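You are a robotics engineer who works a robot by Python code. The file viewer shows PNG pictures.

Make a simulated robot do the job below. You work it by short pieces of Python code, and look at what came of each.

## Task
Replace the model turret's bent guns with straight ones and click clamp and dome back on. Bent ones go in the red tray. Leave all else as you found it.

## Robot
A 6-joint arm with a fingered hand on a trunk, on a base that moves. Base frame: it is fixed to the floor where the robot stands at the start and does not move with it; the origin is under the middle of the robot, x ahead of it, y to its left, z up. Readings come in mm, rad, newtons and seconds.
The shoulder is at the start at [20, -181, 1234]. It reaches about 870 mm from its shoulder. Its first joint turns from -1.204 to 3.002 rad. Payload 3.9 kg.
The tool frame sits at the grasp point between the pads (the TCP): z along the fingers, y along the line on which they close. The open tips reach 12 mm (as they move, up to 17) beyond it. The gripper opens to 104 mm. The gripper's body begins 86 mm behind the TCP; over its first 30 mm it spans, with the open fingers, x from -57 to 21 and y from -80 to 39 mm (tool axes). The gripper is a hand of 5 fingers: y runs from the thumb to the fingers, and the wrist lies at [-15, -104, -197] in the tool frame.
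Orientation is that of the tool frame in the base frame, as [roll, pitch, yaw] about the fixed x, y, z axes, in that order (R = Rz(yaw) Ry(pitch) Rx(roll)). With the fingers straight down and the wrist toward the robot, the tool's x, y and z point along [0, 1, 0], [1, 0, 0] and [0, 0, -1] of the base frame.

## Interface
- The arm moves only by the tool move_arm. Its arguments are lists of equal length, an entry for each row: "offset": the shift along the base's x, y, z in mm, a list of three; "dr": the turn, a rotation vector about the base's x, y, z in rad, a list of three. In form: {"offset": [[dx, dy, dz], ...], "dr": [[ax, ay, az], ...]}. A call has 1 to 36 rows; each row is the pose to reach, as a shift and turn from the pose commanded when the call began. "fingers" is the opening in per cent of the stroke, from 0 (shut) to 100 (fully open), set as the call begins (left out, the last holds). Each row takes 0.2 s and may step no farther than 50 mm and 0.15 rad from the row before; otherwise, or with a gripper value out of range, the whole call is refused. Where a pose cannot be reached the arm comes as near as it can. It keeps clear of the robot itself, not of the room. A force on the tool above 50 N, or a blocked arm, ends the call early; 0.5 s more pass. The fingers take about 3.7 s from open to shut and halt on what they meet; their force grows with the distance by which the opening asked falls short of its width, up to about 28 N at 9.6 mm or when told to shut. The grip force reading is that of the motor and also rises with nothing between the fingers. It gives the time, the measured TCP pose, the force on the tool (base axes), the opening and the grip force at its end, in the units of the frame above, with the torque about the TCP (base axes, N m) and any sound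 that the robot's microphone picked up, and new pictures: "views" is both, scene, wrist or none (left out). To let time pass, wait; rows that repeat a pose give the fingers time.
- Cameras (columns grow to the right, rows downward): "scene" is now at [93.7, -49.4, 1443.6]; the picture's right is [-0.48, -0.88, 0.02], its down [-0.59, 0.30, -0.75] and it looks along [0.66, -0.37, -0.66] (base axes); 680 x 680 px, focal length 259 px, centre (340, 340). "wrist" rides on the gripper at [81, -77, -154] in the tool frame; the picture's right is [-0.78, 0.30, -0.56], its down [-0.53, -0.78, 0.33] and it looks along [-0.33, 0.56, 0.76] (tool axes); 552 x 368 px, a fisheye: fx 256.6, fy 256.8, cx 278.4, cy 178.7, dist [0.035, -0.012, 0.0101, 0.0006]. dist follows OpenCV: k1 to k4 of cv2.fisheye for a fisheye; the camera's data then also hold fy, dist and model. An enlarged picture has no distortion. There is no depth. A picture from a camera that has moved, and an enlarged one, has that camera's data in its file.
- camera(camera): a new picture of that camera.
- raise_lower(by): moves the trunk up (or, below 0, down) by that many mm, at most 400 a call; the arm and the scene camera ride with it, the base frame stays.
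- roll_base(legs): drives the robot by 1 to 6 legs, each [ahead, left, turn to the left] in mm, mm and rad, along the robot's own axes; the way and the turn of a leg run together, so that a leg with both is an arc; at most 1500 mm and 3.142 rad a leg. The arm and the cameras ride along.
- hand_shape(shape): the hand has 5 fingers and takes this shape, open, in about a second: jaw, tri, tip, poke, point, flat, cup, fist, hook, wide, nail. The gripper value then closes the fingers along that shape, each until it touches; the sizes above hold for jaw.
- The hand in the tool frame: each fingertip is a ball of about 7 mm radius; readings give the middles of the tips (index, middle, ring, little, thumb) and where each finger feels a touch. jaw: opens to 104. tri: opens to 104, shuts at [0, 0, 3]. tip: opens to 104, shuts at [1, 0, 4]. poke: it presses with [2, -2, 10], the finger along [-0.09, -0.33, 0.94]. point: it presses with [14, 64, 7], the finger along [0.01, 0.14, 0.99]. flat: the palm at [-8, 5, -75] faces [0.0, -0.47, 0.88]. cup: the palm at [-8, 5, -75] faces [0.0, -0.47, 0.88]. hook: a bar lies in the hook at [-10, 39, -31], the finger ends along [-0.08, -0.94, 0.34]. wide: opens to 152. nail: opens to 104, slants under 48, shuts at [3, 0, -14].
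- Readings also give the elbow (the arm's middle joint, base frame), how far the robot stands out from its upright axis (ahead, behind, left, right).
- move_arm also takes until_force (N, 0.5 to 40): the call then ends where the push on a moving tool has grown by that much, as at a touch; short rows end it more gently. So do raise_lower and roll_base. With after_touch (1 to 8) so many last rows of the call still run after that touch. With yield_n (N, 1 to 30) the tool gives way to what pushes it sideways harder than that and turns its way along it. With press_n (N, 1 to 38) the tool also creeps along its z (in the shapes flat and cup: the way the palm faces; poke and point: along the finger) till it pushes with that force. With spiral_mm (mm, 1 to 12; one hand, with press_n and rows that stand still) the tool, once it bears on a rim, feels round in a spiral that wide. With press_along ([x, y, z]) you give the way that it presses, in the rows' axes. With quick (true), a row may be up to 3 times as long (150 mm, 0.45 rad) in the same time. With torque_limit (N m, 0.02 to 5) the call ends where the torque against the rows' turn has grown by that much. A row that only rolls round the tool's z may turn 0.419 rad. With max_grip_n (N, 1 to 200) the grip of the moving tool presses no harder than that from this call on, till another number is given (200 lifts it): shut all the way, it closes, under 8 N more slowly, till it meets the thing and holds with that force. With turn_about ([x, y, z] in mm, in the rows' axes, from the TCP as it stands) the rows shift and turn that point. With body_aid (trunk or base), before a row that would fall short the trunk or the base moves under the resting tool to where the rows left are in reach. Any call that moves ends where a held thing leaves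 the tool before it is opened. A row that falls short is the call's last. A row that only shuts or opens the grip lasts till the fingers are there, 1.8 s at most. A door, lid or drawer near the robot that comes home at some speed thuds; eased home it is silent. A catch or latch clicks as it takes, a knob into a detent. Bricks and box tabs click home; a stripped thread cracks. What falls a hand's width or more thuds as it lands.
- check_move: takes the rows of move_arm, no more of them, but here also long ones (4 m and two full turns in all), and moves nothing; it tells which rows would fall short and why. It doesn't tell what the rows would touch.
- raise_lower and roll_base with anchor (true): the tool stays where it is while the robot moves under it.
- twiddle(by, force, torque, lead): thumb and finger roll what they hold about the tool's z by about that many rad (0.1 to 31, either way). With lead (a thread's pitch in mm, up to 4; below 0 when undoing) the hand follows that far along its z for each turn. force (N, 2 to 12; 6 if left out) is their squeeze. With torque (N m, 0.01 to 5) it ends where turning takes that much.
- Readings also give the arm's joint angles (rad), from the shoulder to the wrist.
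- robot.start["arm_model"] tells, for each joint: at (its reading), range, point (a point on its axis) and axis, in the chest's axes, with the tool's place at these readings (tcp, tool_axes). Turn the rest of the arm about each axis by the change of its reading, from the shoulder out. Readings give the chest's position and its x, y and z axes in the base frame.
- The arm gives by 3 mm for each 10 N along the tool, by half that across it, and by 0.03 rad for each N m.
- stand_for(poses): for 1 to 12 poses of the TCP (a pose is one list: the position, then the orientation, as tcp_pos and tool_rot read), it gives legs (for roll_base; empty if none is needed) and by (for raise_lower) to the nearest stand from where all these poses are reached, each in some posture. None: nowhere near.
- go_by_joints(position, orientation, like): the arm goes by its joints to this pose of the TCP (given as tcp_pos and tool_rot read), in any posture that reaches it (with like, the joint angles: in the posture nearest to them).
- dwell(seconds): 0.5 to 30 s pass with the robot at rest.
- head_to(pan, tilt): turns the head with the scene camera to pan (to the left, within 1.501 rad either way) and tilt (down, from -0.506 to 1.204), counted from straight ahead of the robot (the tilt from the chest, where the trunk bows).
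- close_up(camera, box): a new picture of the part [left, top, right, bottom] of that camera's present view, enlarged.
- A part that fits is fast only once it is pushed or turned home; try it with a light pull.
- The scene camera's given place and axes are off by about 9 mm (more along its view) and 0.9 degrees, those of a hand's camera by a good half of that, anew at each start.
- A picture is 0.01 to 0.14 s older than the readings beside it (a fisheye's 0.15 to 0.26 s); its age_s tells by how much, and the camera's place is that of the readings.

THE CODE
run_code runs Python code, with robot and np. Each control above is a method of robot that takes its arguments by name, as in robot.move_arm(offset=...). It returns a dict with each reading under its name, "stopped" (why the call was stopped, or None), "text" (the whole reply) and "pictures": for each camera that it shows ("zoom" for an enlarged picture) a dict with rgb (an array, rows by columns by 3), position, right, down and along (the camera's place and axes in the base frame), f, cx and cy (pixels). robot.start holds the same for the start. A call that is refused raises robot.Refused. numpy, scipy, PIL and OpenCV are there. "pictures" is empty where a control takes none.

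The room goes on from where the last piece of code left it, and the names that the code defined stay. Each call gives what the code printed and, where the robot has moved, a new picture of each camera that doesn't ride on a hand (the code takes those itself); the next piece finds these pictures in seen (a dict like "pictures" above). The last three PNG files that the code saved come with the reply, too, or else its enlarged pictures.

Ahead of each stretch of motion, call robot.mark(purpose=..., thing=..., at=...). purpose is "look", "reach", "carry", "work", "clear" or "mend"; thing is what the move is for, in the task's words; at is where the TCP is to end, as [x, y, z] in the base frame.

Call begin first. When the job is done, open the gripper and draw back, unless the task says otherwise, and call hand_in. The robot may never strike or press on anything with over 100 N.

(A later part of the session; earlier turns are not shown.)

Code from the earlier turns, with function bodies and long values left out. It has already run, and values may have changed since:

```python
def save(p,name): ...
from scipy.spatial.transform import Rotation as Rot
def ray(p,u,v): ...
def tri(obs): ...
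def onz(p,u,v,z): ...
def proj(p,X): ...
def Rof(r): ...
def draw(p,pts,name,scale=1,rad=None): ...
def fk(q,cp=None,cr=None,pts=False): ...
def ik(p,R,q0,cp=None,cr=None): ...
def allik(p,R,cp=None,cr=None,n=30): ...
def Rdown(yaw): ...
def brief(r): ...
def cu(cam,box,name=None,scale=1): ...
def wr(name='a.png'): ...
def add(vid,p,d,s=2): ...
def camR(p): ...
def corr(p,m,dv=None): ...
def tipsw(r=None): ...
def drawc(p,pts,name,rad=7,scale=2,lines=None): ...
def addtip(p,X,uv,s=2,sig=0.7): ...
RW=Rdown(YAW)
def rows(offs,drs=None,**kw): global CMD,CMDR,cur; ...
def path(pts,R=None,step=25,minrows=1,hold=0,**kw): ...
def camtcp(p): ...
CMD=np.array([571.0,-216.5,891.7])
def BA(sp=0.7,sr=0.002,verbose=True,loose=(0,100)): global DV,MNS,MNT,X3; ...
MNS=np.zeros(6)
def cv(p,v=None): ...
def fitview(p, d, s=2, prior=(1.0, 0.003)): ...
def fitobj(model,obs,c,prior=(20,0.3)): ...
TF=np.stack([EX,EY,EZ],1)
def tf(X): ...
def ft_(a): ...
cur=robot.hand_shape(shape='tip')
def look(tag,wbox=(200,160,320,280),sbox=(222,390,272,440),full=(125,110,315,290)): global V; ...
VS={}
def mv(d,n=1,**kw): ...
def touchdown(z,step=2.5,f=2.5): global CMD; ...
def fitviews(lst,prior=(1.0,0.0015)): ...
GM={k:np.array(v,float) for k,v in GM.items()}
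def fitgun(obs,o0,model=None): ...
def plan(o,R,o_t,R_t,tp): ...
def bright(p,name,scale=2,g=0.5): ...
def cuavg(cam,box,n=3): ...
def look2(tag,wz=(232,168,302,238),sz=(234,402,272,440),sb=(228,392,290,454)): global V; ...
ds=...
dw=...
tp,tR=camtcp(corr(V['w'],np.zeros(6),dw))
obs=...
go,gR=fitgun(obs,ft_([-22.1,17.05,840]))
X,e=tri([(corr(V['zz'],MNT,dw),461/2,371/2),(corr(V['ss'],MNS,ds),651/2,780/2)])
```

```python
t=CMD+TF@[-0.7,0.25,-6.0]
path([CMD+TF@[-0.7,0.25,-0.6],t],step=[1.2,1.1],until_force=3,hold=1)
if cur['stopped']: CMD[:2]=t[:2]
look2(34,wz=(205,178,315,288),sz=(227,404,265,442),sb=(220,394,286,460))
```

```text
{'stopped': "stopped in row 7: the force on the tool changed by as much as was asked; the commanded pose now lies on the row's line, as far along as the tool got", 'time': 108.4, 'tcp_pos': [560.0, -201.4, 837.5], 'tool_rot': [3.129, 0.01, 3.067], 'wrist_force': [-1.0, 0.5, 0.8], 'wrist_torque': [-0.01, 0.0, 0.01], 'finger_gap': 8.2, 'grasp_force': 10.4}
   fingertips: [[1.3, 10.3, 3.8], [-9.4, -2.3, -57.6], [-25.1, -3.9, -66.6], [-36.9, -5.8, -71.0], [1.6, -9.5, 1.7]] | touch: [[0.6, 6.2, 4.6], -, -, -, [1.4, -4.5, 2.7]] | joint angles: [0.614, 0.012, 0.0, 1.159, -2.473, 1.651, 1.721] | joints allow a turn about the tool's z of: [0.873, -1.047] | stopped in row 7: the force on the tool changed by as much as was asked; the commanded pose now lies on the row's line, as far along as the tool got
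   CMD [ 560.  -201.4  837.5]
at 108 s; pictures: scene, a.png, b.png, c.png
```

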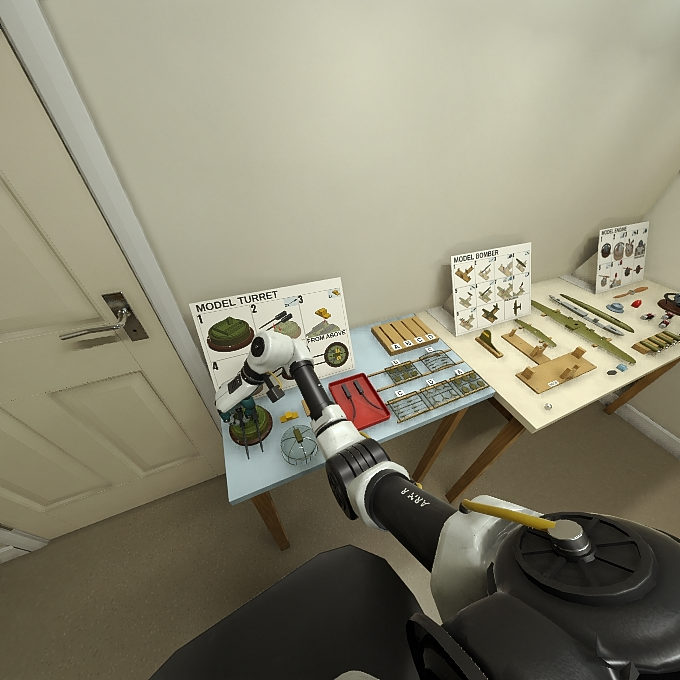

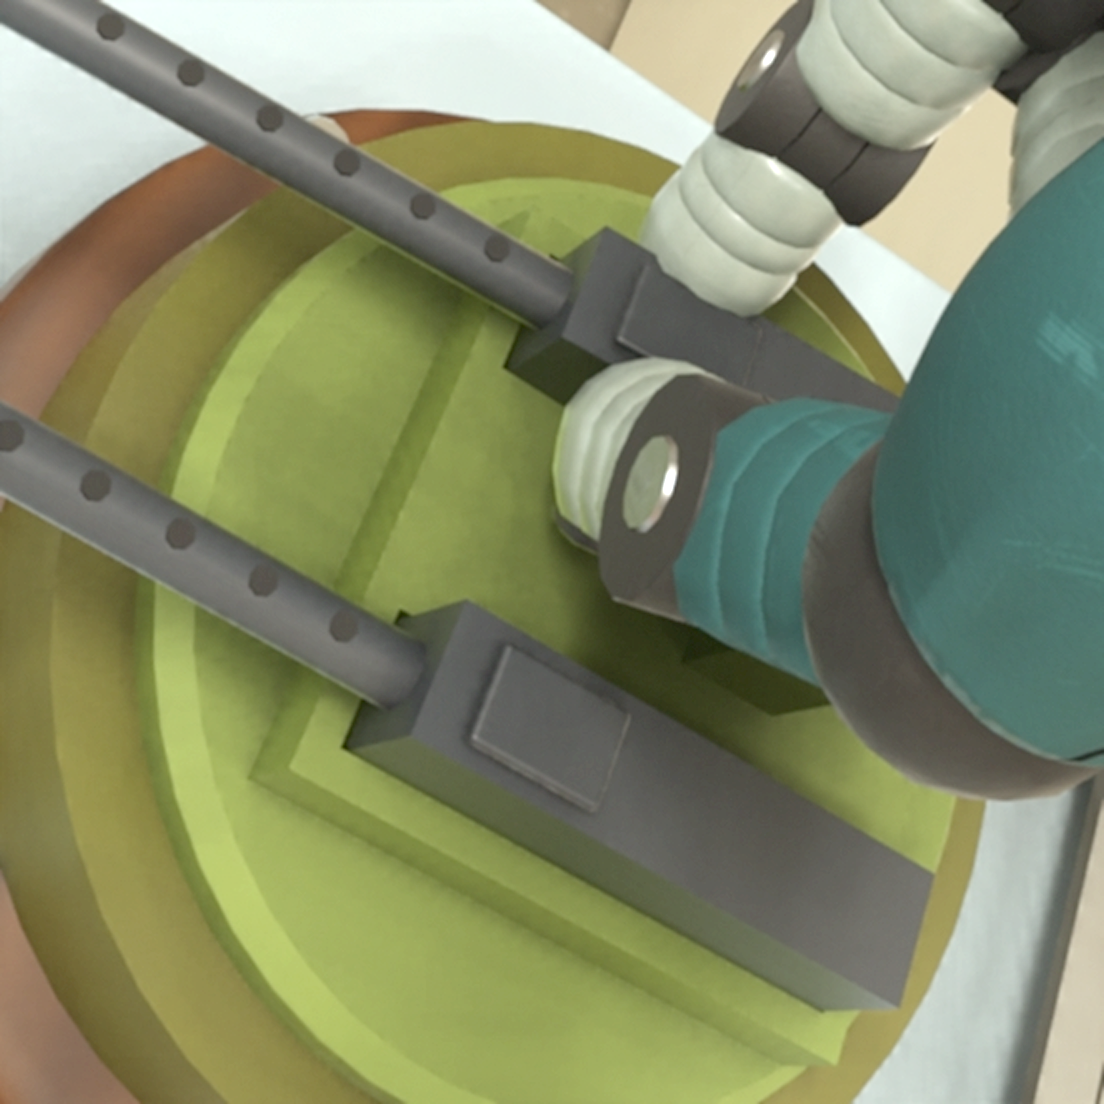

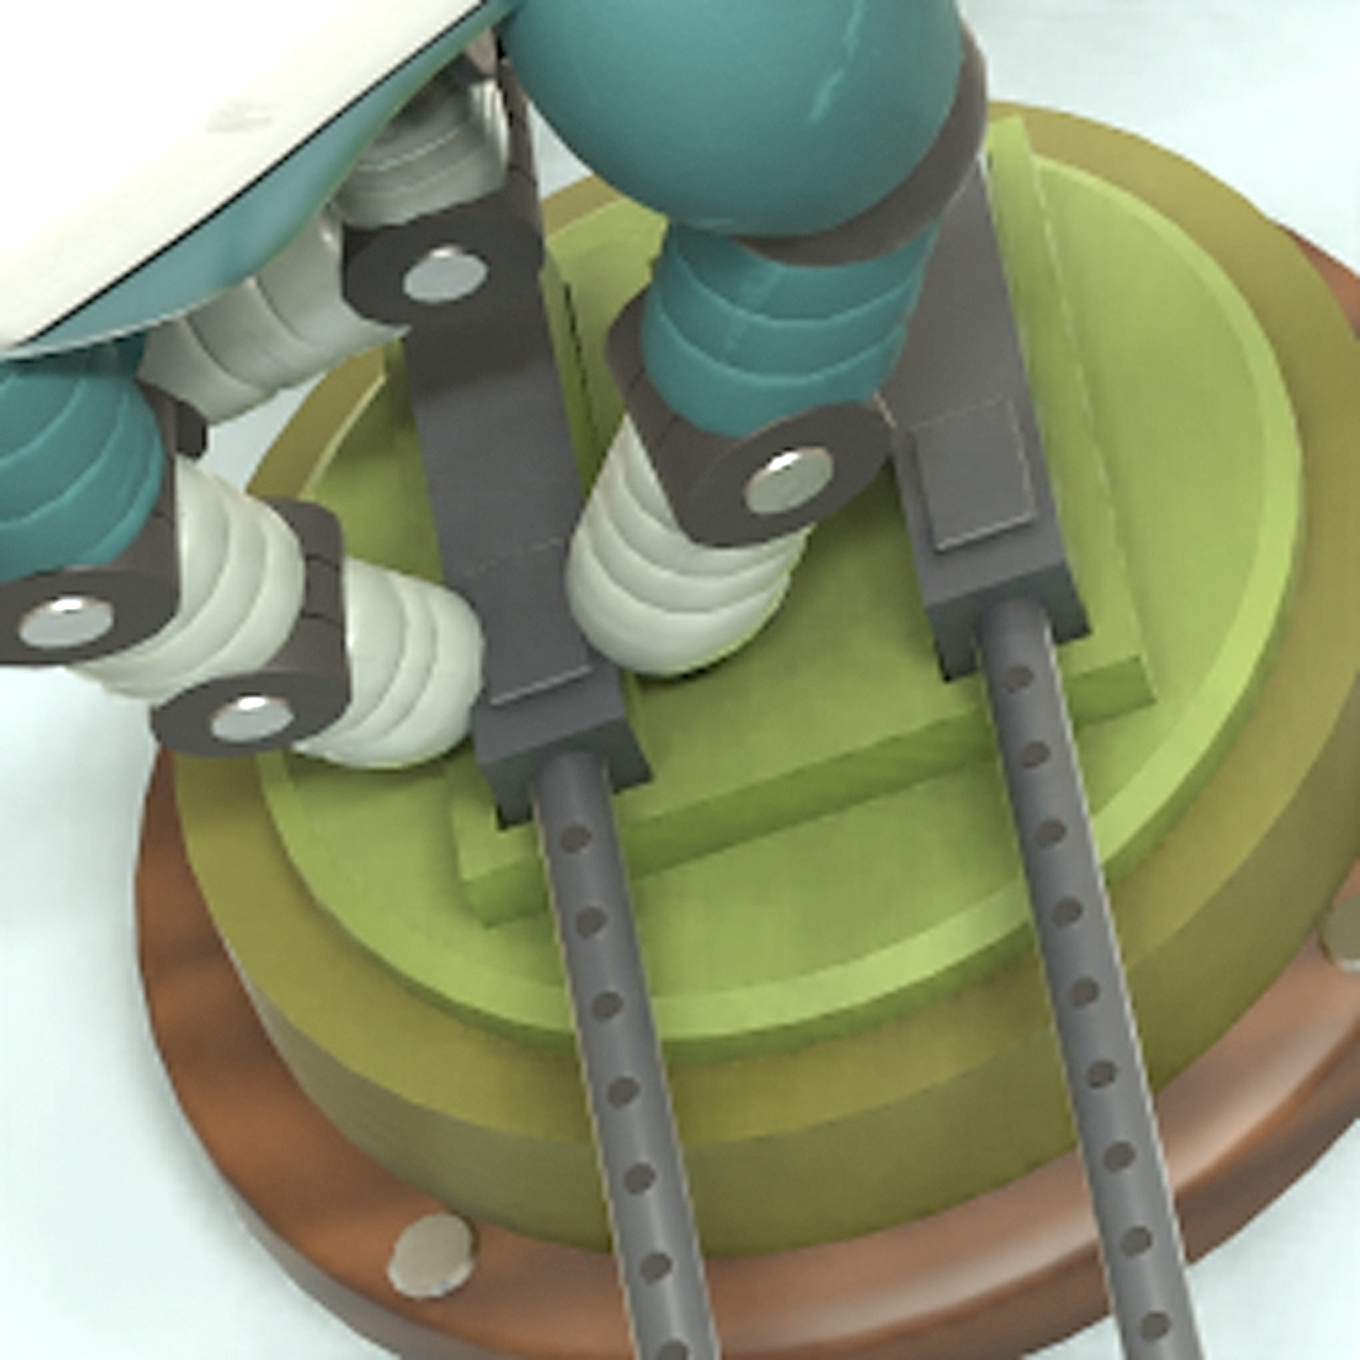

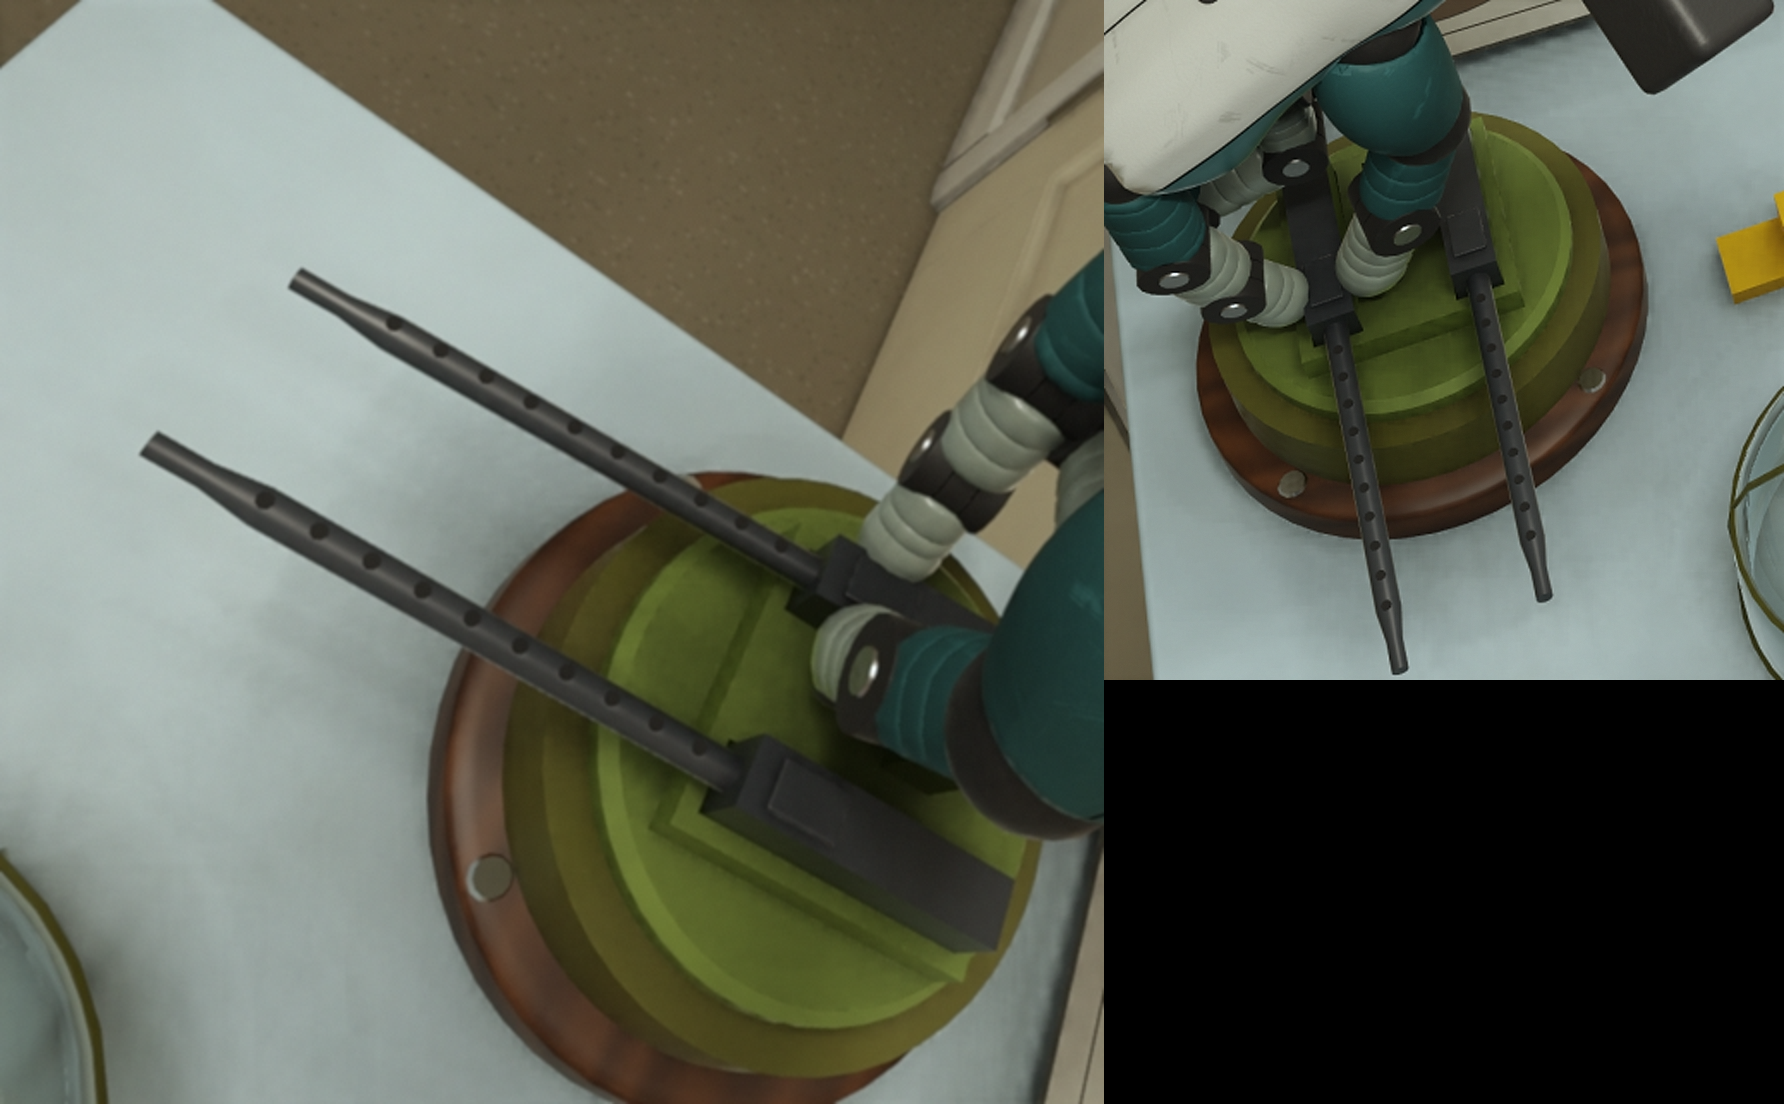

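```python
dw=fitviews([(V['zz'],{'qLFR':(503,367),'qRFL':(401,610),'qRFR':(342,748),'pFR':(289,768),'pFRb':(249,777),'qRBR':(821,1011),'qLFL':(551,256)},2),(V['w'],{'s2':(490,877)},2)])
ds=fitviews([(V['ss'],{'qLFR':(654,778),'qRFL':(944,682),'qRFR':(1091,632),'pFL':(463,879),'s1':(431,1255),'pBR':(1021,115),'qLBR':(567,283)},2)])
tp,tR=camtcp(corr(V['w'],np.zeros(6),dw));print(tf(tp),tf(CMD))
obs=[(corr(V['zz'],MNT,dw),{'FL':(606,226),'FR':(562,336),'h10':(497,248),'h9':(423,206),'h8':(347,162),'h6':(191,72)},2),(corr(V['w'],MNT,dw),{'tip':(296,277),'h1':(394,322)},2),(corr(V['ss'],MNS,ds),{'h10':(575,838),'h9':(591,921),'h8':(607,1005),'h5':(655,1267),'FL':(481,769),'FR':(625,719)},2),(corr(V['s'],MNS,ds),{'tip':(1399-1104,670),'h1':(1386-1104,604)},1)]
go,gR=fitgun(obs,ft_([-22.1,17.05,834]))
print({k:tf(go+gR@TF@v) for k,v in {'FRb':GM['FRb'],'FLb':GM['FLb'],'BRb':GM['FRb']+[48,0,0],'BLb':GM['FLb']+[48,0,0]}.items()})
```

```text
view corr [-0.2  0.4  0.2] [-0.1 -0.1  1. ] [0.4 1.1 0.5 1.4 0.5 0.2 1.  0.2]
view corr [-0.1 -0.   0. ] [-0.   0.  -0.1] [0.1 0.3 0.3 0.3 0.2 0.2 0.4]
[-12.1  15.8 838.5] [-10.4  16.5 837.5]
obj shift [-0.8 -0.2 -0.2] rot deg [-0.8 -5.1  0.1] [0.2 0.1 0.1 0.1 0.1 0.  0.3 0.2 0.1 0.1 0.1 0.1 0.3 0.2 0.3 0.2]
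origin [-22.9  16.8 833.8] rot (turret axes) deg [-0.29 -5.19  0.09]
{'FRb': array([-21.5,  11.2, 819.4]), 'FLb': array([-21.6,  22.2, 819.3]), 'BRb': array([ 26.3,  11.3, 823.7]), 'BLb': array([ 26.2,  22.3, 823.7])}
at 108 s; pictures: none, as the robot has not moved
```

```python
robot.mark(purpose='work',thing='straight gun',at=list(CMD+TF@[-1.1,0,-2]))
b=CMD.copy()
path([b+TF@[-1.1,0.3,-0.3],b+TF@[-1.1,0.3,-2.2]],step=[1.3,1.0],hold=2)
look2(35,wz=(205,178,315,288),sz=(227,404,265,442),sb=(220,394,286,460))
```

```text
{'stopped': None, 'time': 109.4, 'tcp_pos': [559.2, -201.6, 836.0], 'tool_rot': [3.129, 0.013, 3.067], 'wrist_force': [2.3, 0.2, 2.7], 'wrist_torque': [0.03, -0.01, -0.02], 'finger_gap': 8.1, 'grasp_force': 9.6}
   mean force: [2.16, -0.14, 2.5] | fingertips: [[0.9, 11.2, 4.2], [-9.4, -2.3, -57.6], [-25.1, -3.9, -66.6], [-36.9, -5.8, -71.0], [0.3, -10.0, 1.6]] | touch: [[1.2, 6.0, 4.0], -, -, -, [-0.1, -3.8, 2.7]] | joint angles: [0.609, 0.012, 0.0, 1.162, -2.475, 1.648, 1.719] | joints allow a turn about the tool's z of: [0.873, -1.047]
   CMD [ 559.7 -200.5  835.3]
at 109 s; pictures: scene, a.png, b.png, c.png
```

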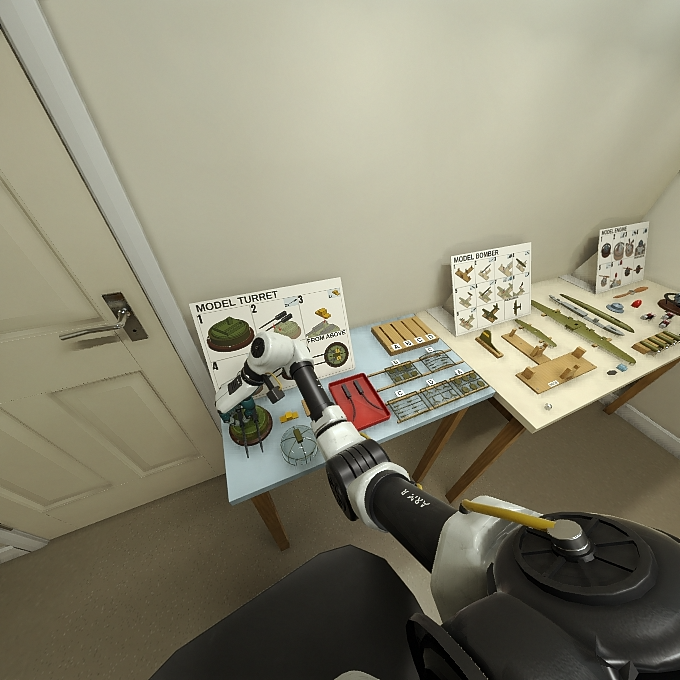

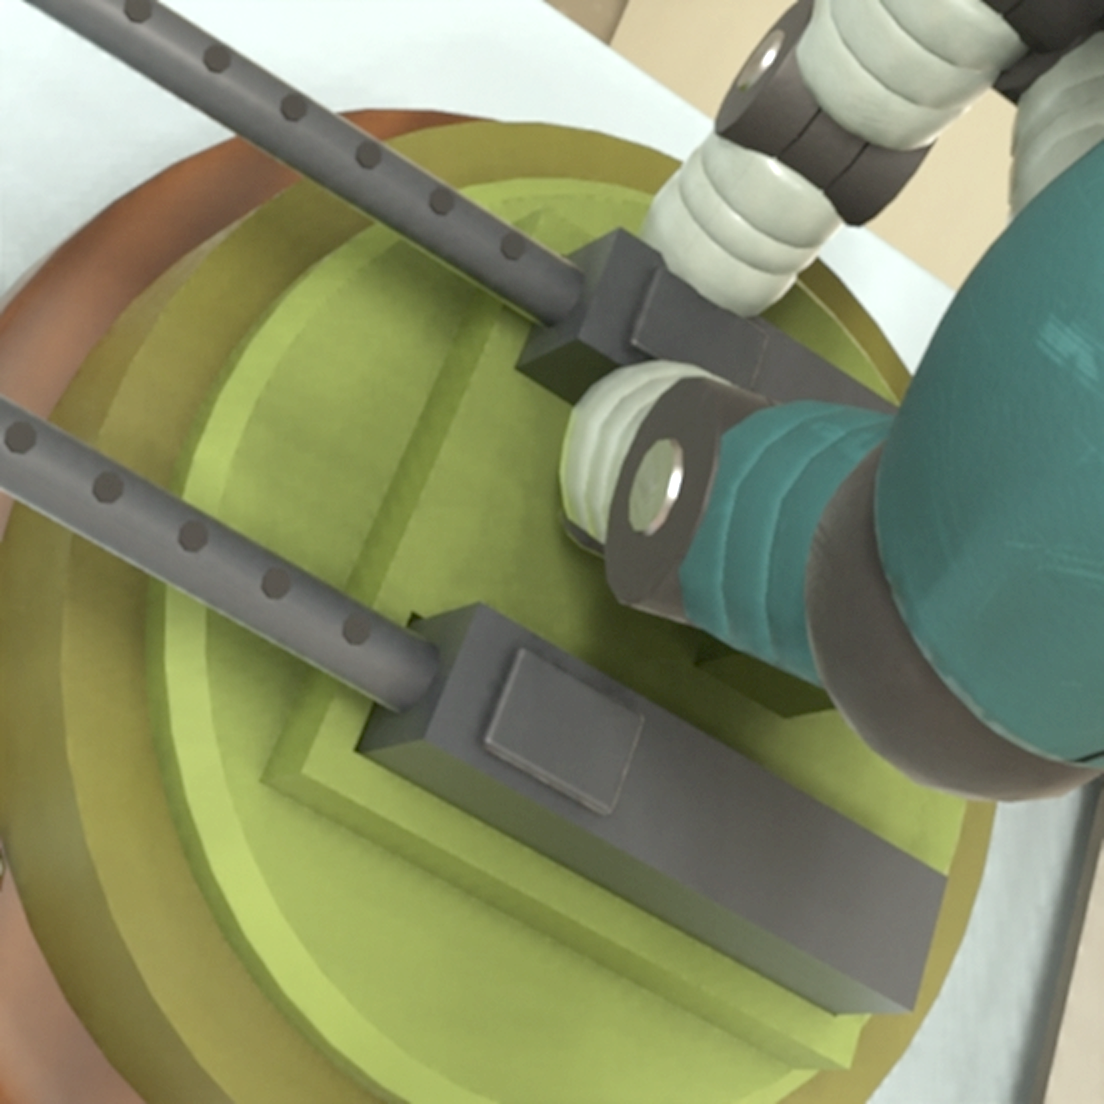

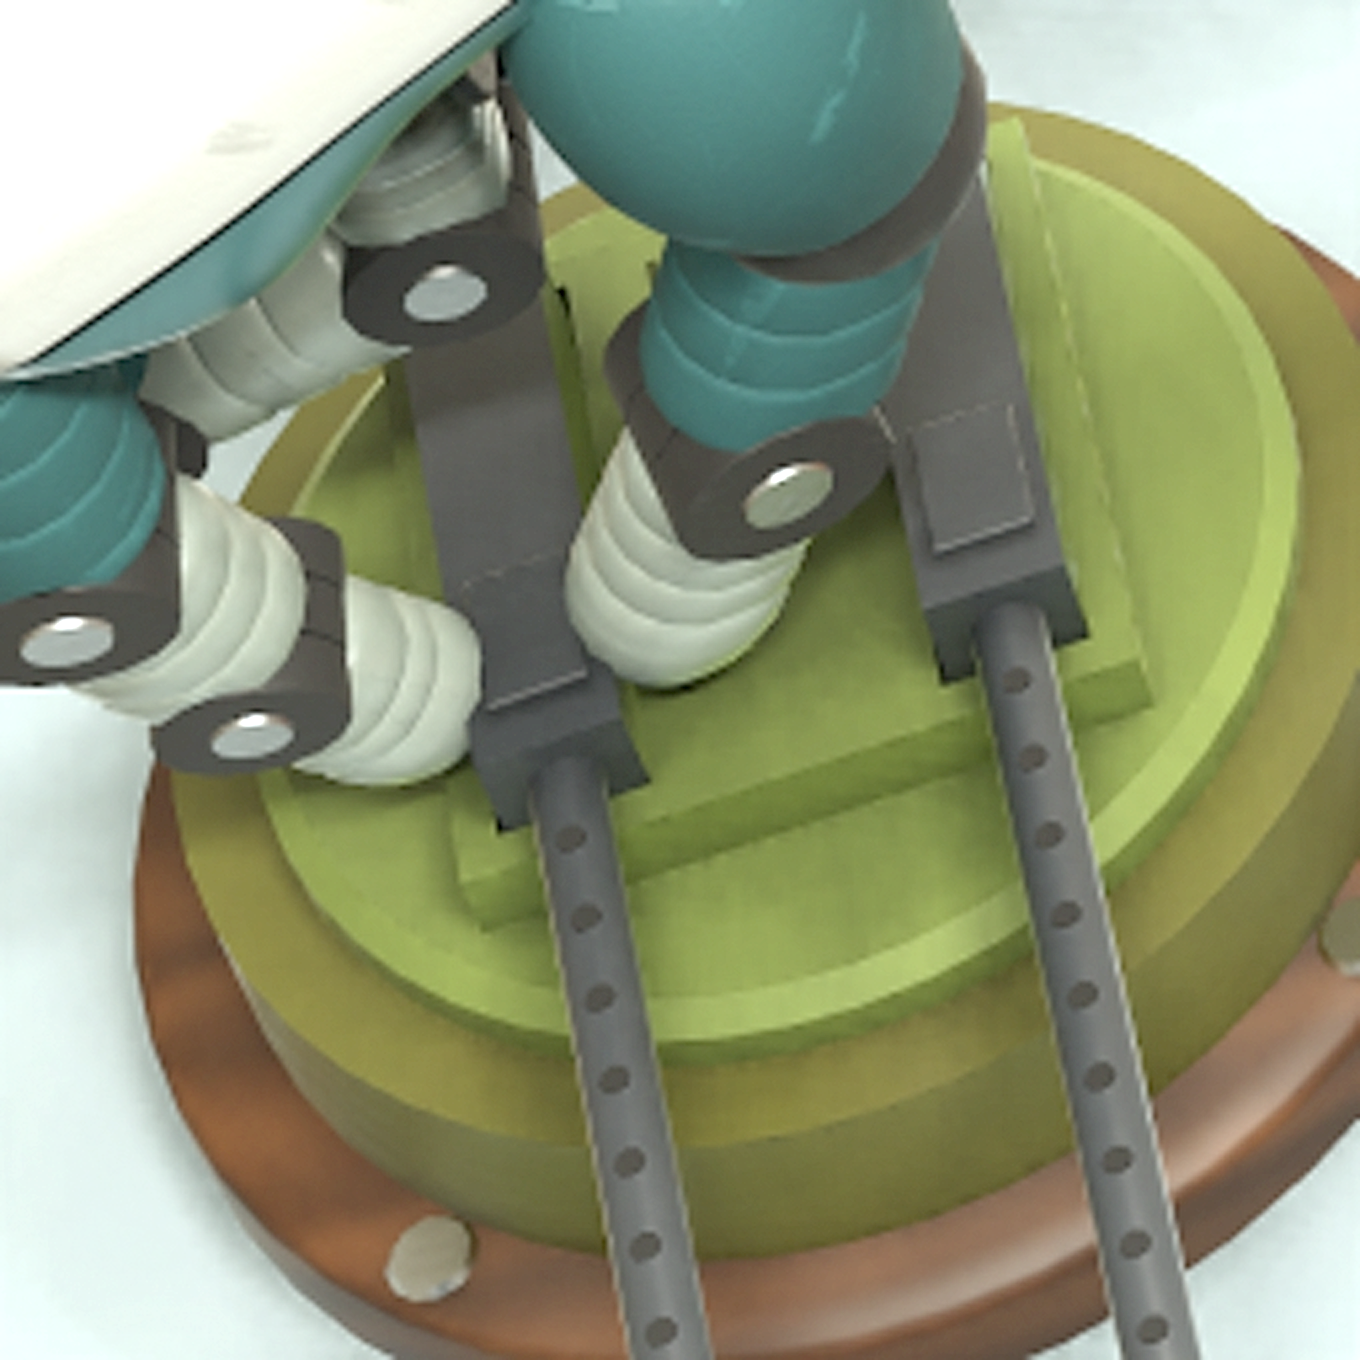

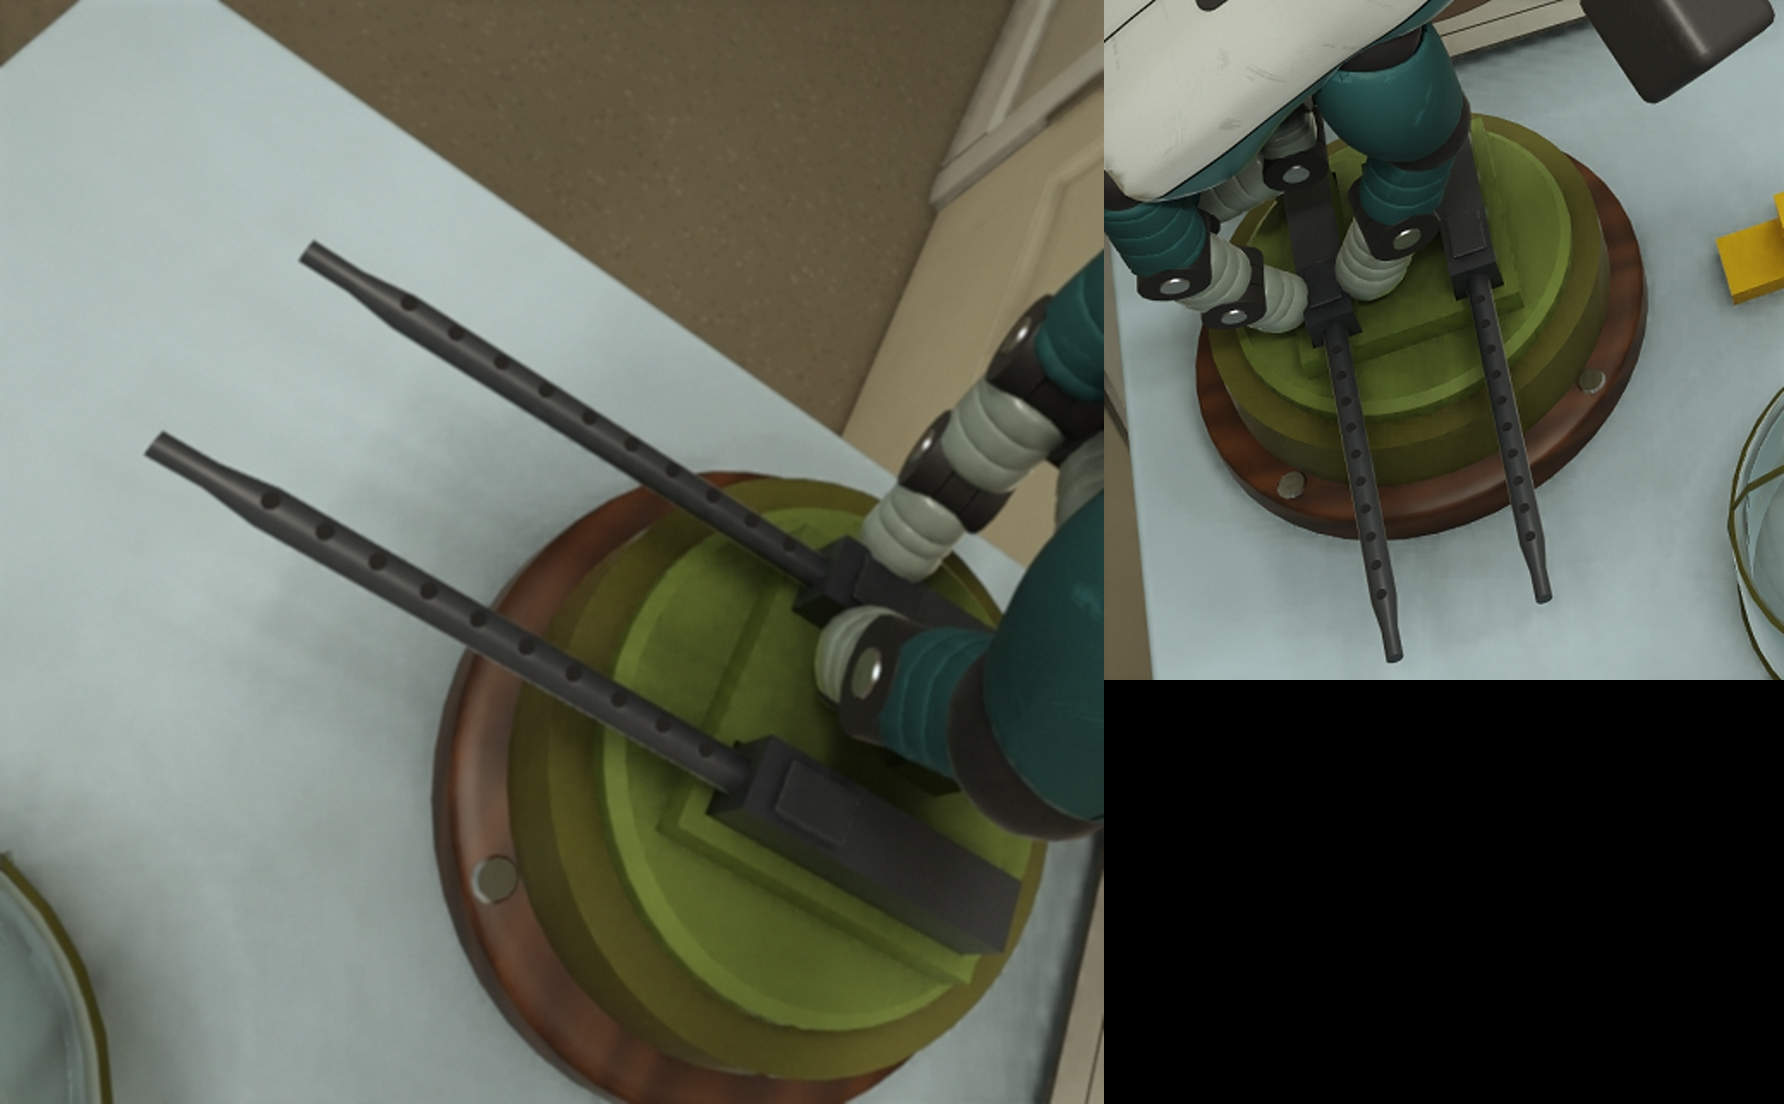

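```python
dw=fitviews([(V['zz'],{'qLFR':(514,367),'qRFL':(414,612),'qRFR':(354,751),'pFR':(302,771),'pFRb':(260,779),'qRBR':(835,1014)},2),(V['w'],{'s2':(494,879)},2)])
ds=fitviews([(V['ss'],{'qLFR':(651,780),'qRFL':(942,683),'qRFR':(1088,634),'pFL':(461,881),'s1':(429,1257),'pBR':(1018,117),'qLBR':(565,286)},2)])
obs=[(corr(V['zz'],MNT,dw),{'FL':(620,227),'FR':(578,338),'h10':(512,245),'h9':(441,201),'h8':(369,154),'h6':(217,58)},2),(corr(V['w'],MNT,dw),{'tip':(306,250),'h1':(409,302)},2),(corr(V['ss'],MNS,ds),{'h10':(571,838),'h9':(586,917),'h8':(600,998),'h5':(645,1246)},2),(corr(V['s'],MNS,ds),{'tip':(1395-1104,658),'h1':(1381-1104,594)},1)]
go,gR=fitgun(obs,ft_([-22.1,17.05,833]))
ok=go[2]<833.8 and (go+gR@TF@GM['BL'])[2]<834.2
# clamp model (origin: knob top centre) and its parked pose
KM={'kFL':(-9,8,0),'kFR':(-9,-8,0),'kBL':(9,8,0),'kBR':(9,-8,0),'kFRb':(-9,-8,-11.1),'kFLb':(-9,8,-11.1),'wFL':(-9,25,-11.1),'wFR':(-9,-25,-11.1),'wBL':(9,25,-11.1),'wBR':(9,-25,-11.1),'wFRb':(-9,-25,-16.2),'wFLb':(-9,25,-16.2),'wBRb':(9,-25,-16.2)}
KM={k:np.array(v,float) for k,v in KM.items()}
K0=np.mean([X3[k] for k in('kFL','kFR','kBL','kBR')],0);print('clamp seat',tf(K0))
W=VS[30]
dw=fitviews([(W['w'],{'blkFR':(541,917),'blkBR':(829,1047),'s2':(893,99)},2)]);ds=fitviews([(W['s'],{'blkFL':(292,380),'blkFR':(598,273),'blkBR':(515,96)},1)])
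ko,kR=fitgun([(corr(W['w'],MNT,dw),{'kFL':(874,311),'kFR':(851,368),'kBR':(921,420),'kBL':(943,360),'wFRb':(784,460),'wFL':(873,273)},2),(corr(W['s'],MNS,ds),{'kBL':(21,347),'kBR':(91,323),'kFR':(112,388),'kFL':(42,414),'wBR':(167,325),'wFRb':(191,401)},1)],np.array([548,-318,798.]),KM)
print(ko,ok)
if ok:
    robot.mark(purpose='clear',thing='straight gun',at=list(CMD+[0,0,25]))
    mv([0.6,0,0.7],fingers=17,hold=3)
    b=CMD.copy();KP=np.array([ko[0],ko[1],0])+TF@[0.5,1.0,0]
    robot.mark(purpose='reach',thing='clamp',at=list(KP+[0,0,799]))
    path([b+[0,0,8],b+[0,0,16]],step=[4,8])
    path([b+[0,0,27],b+[-3,-25,30],KP+[4,35,858],KP+[0,0,832],KP+[0,0,812]],R=Rot.from_rotvec([0,0,Rot.from_matrix(kR).as_rotvec()[2]]).as_matrix()@RW,step=[11,14,30,22,7],hold=1,fingers=25)
    look(36,sbox=(268,390,313,435))
    SP=cu('scene',[226,396,288,458],'a.png',2)
```

```text
view corr [-0.5 -0.5  0.7] [-0.1 -0.2 -0. ] [0.5 2.  0.8 0.7 0.8 0.6 0.3]
view corr [-0.2 -0.1  0.1] [-0.   0.1 -0.2] [0.1 0.3 0.4 0.3 0.3 0.2 0.5]
obj shift [-0.4 -0.2  0.7] rot deg [-0.7 -0.3  0.3] [0.2 0.1 0.1 0.1 0.1 0.1 0.3 0.  0.1 0.  0.1 0.  0.2 0. ]
origin [-22.5  16.9 833.7] rot (turret axes) deg [-0.66 -0.38  0.29]
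clamp seat [  7.9  -0.2 849.6]
view corr [-0.3 -0.4  1.1] [ 1.2  0.5 -1.1] [1.5 2.7 0.9]
view corr [-0.1 -0.  -0.1] [ 0.   0.3 -0.1] [0.6 0.7 0.1]
obj shift [-0.6  1.1 -3.6] rot deg [-0.  -0.2 -0.2] [0.3 0.3 0.5 0.3 0.7 0.3 0.3 0.2 0.  0.4 0.  0.2]
origin [ -13.  -100.4  794.4] rot (turret axes) deg [ 0.   -0.23 -0.15]
[ 547.377 -316.95   794.437] True
{'stopped': None, 'time': 111.0, 'tcp_pos': [559.0, -199.4, 835.5], 'tool_rot': [3.129, 0.011, 3.067], 'wrist_force': [-0.4, 1.2, 0.6], 'wrist_torque': [-0.03, 0.04, -0.04], 'finger_gap': 16.7, 'grasp_force': 0.1}
   mean force: [-0.06, 0.14, 1.11] | fingertips: [[0.0, 15.3, 4.4], [-9.4, -2.3, -57.6], [-25.1, -3.9, -66.6], [-36.9, -5.8, -71.0], [-0.1, -15.3, 2.3]] | touch: [-, -, -, -, [3.9, -17.9, 12.2]] | joint angles: [0.613, 0.012, 0.0, 1.155, -2.477, 1.648, 1.717] | joints allow a turn about the tool's z of: [0.873, -1.047]
   CMD [ 560.3 -200.5  836. ]
{'stopped': None, 'time': 112.1, 'tcp_pos': [559.5, -200.4, 851.5], 'tool_rot': [3.129, 0.011, 3.067], 'wrist_force': [-0.1, 0.0, -0.3], 'wrist_torque': [0.02, 0.02, 0.01], 'finger_gap': 17.3, 'grasp_force': 0.1}
   fingertips: [[0.0, 15.3, 4.4], [-8.4, -3.8, -49.4], [-24.9, -6.7, -56.3], [-36.9, -8.5, -63.4], [-0.1, -16.7, 3.1]] | joint angles: [0.623, 0.012, 0.0, 1.192, -2.473, 1.682, 1.745] | joints allow a turn about the tool's z of: [0.873, -1.222]
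   CMD [ 560.3 -200.5  852. ]
{'stopped': None, 'time': 114.6, 'tcp_pos': [547.3, -315.8, 810.6], 'tool_rot': [3.14, 0.002, 3.05], 'wrist_force': [-0.4, -0.1, 0.0], 'wrist_torque': [-0.03, 0.02, 0.01], 'finger_gap': 25.8, 'grasp_force': 0.0}
   fingertips: [[0.3, 19.8, 3.6], [-7.6, -3.8, -46.6], [-24.9, -6.7, -56.3], [-36.5, -8.3, -62.1], [0.7, -20.9, 4.1]] | joint angles: [0.562, 0.244, 0.0, 1.119, -2.283, 1.648, 1.611] | joints allow a turn about the tool's z of: [1.222, -1.222]
   CMD [ 548. -316.  812.]
camtcp [ 546.6 -316.3  809.7] [ 3.141 -0.001  3.047]
at 115 s; pictures: scene, b.png, c.png, a.png
```

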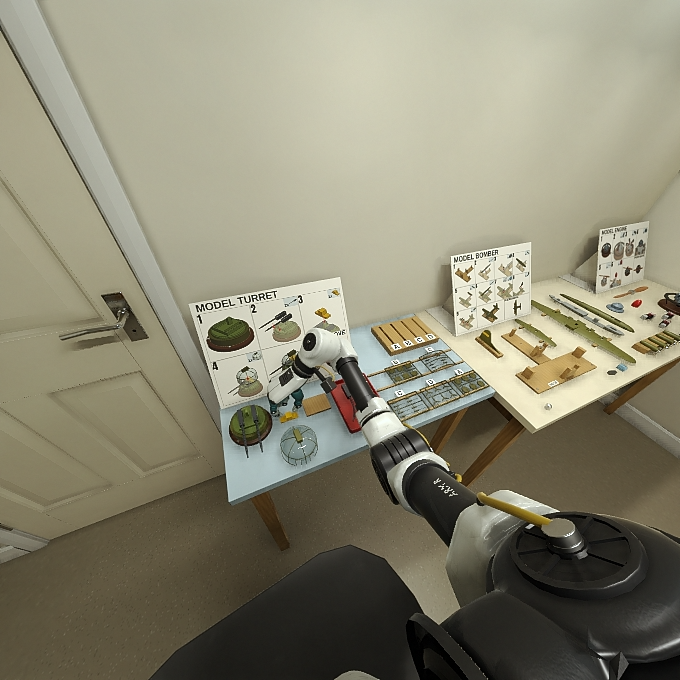

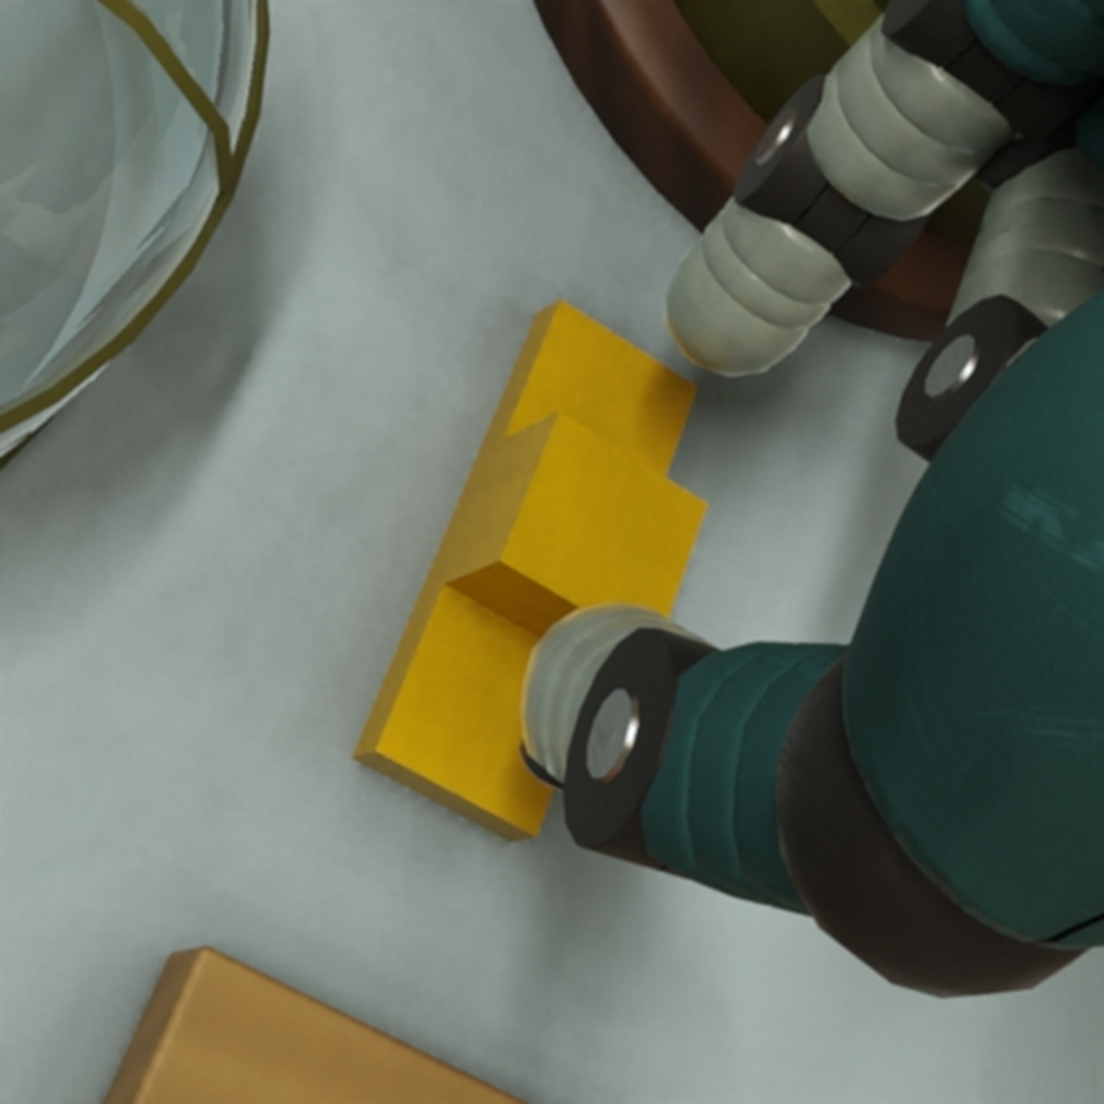

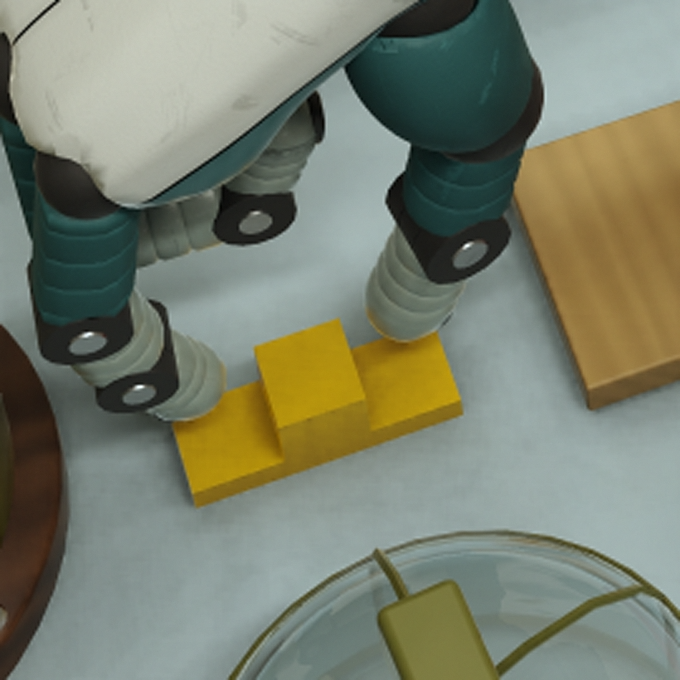

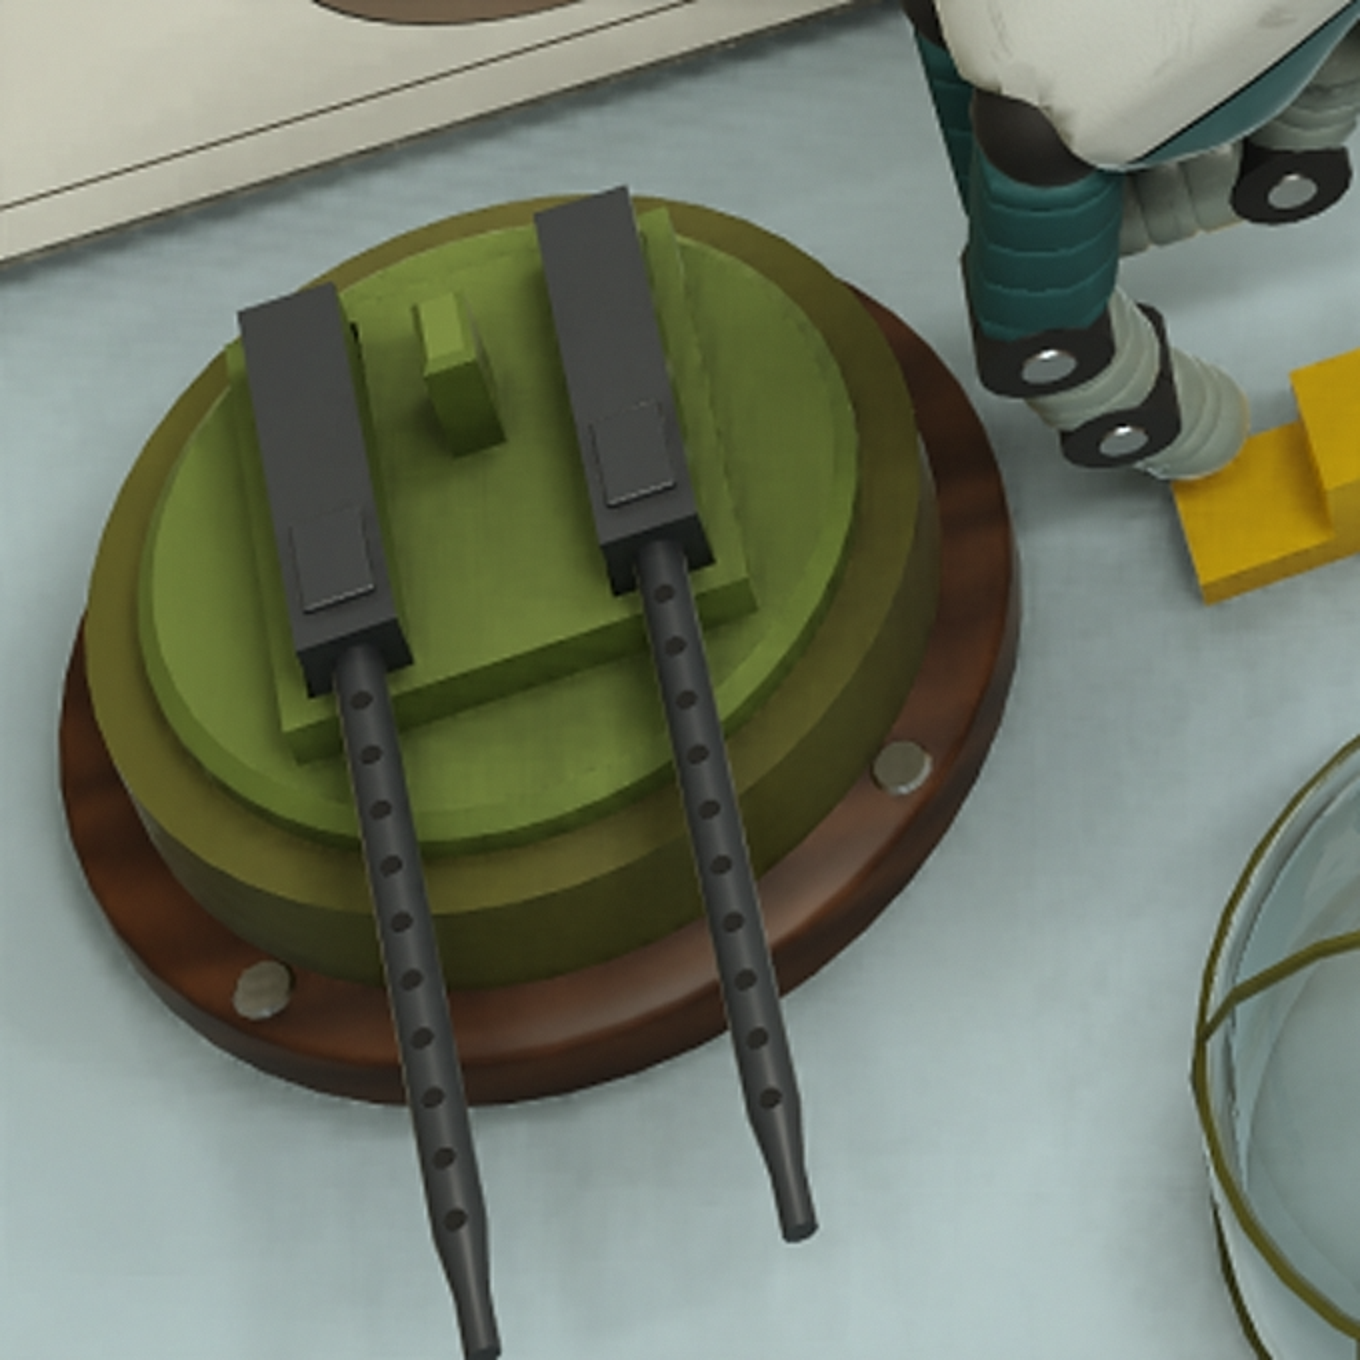

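```python
ds=fitviews([(V['s'],{'blkFL':(586,392)},1),(SP,{'s2':(902,767),'s1':(263,989)},2)])
ko,kR=fitgun([(corr(V['z'],MNT),{'kFL':(556,413),'kFR':(498,560),'kBL':(708,504),'wFRb':(353,757),'wFL':(563,298),'wBL':(697,386),'kFRb':(445,583),'wBR':(537,835)},2),(corr(V['s'],MNS,ds),{'kBL':(254,347),'kBR':(338,319),'kFR':(365,397),'kFL':(278,429),'wBR':(436,333),'wFRb':(464,413),'wFLb':(196,507)},1)],np.array([548,-318,796.]),KM)
tp,tR=camtcp(V['w']);rel=(tp-ko)@TF;print('tcp rel knob top',rel)
d=np.array([0.4,0.9,1.9])-rel;print(d)
t=CMD+TF@d
robot.mark(purpose='reach',thing='clamp',at=list(t))
if np.abs(d[:2]).max()<3 and -15<d[2]<-10:
    path([t+[0,0,5],t],step=[4,2.5],until_force=4)
    if cur['stopped']: CMD[:2]=t[:2]
    rows([[0,0,0]],fingers=0,max_grip_n=18)
    look(37,sbox=(268,390,313,435))
```

```text
view corr [-0.1 -0.   0.2] [-0.2 -0.1  0.2] [0.5 0.1 0.5]
obj shift [ 0.1  0.6 -2.9] rot deg [ 0.3  1.3 -0. ] [0.9 0.9 0.3 0.2 0.2 0.2 0.3 0.1 0.7 0.7 0.7 0.5 1.2 1.2 1. ]
origin [ -12.3 -100.8  793.1] rot (turret axes) deg [ 0.22  1.34 -0.04]
tcp rel knob top [-1.568  0.951 16.625]
[  1.968  -0.051 -14.725]
{'stopped': None, 'time': 115.9, 'tcp_pos': [549.0, -317.9, 797.6], 'tool_rot': [3.14, 0.002, 3.05], 'wrist_force': [-0.4, -0.1, 0.4], 'wrist_torque': [0.02, 0.03, 0.0], 'finger_gap': 25.9, 'grasp_force': 0.0}
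   fingertips: [[0.3, 19.8, 3.6], [-7.6, -3.8, -46.6], [-24.9, -6.7, -56.3], [-36.5, -8.3, -62.1], [0.7, -20.9, 4.1]] | touch: [[3.0, 22.4, 12.8], -, -, -, -] | joint angles: [0.565, 0.241, 0.0, 1.072, -2.29, 1.616, 1.578] | joints allow a turn about the tool's z of: [1.222, -1.222]
   CMD [ 549.9 -316.2  797.3]
{'stopped': None, 'time': 117.7, 'tcp_pos': [548.9, -318.1, 797.7], 'tool_rot': [3.14, 0.002, 3.05], 'wrist_force': [-0.6, 0.9, 0.8], 'wrist_torque': [0.01, -0.02, 0.04], 'finger_gap': 8.7, 'grasp_force': 18.0}
   mean force: [0.04, 0.17, 0.6] | fingertips: [[2.7, 8.6, 4.4], [-8.3, -4.1, -53.8], [-25.0, -6.5, -62.1], [-36.0, -7.5, -67.0], [-1.4, -16.6, 2.9]] | touch: [[1.5, 4.3, 4.1], -, -, -, [0.3, -11.5, 2.7]] | joint angles: [0.565, 0.241, 0.0, 1.072, -2.288, 1.616, 1.578] | joints allow a turn about the tool's z of: [1.222, -1.222]
   CMD [ 549.9 -316.2  797.3]
camtcp [ 549.3 -317.3  797.1] [3.142 0.    3.048]
at 118 s; pictures: scene, a.png, b.png, c.png
```

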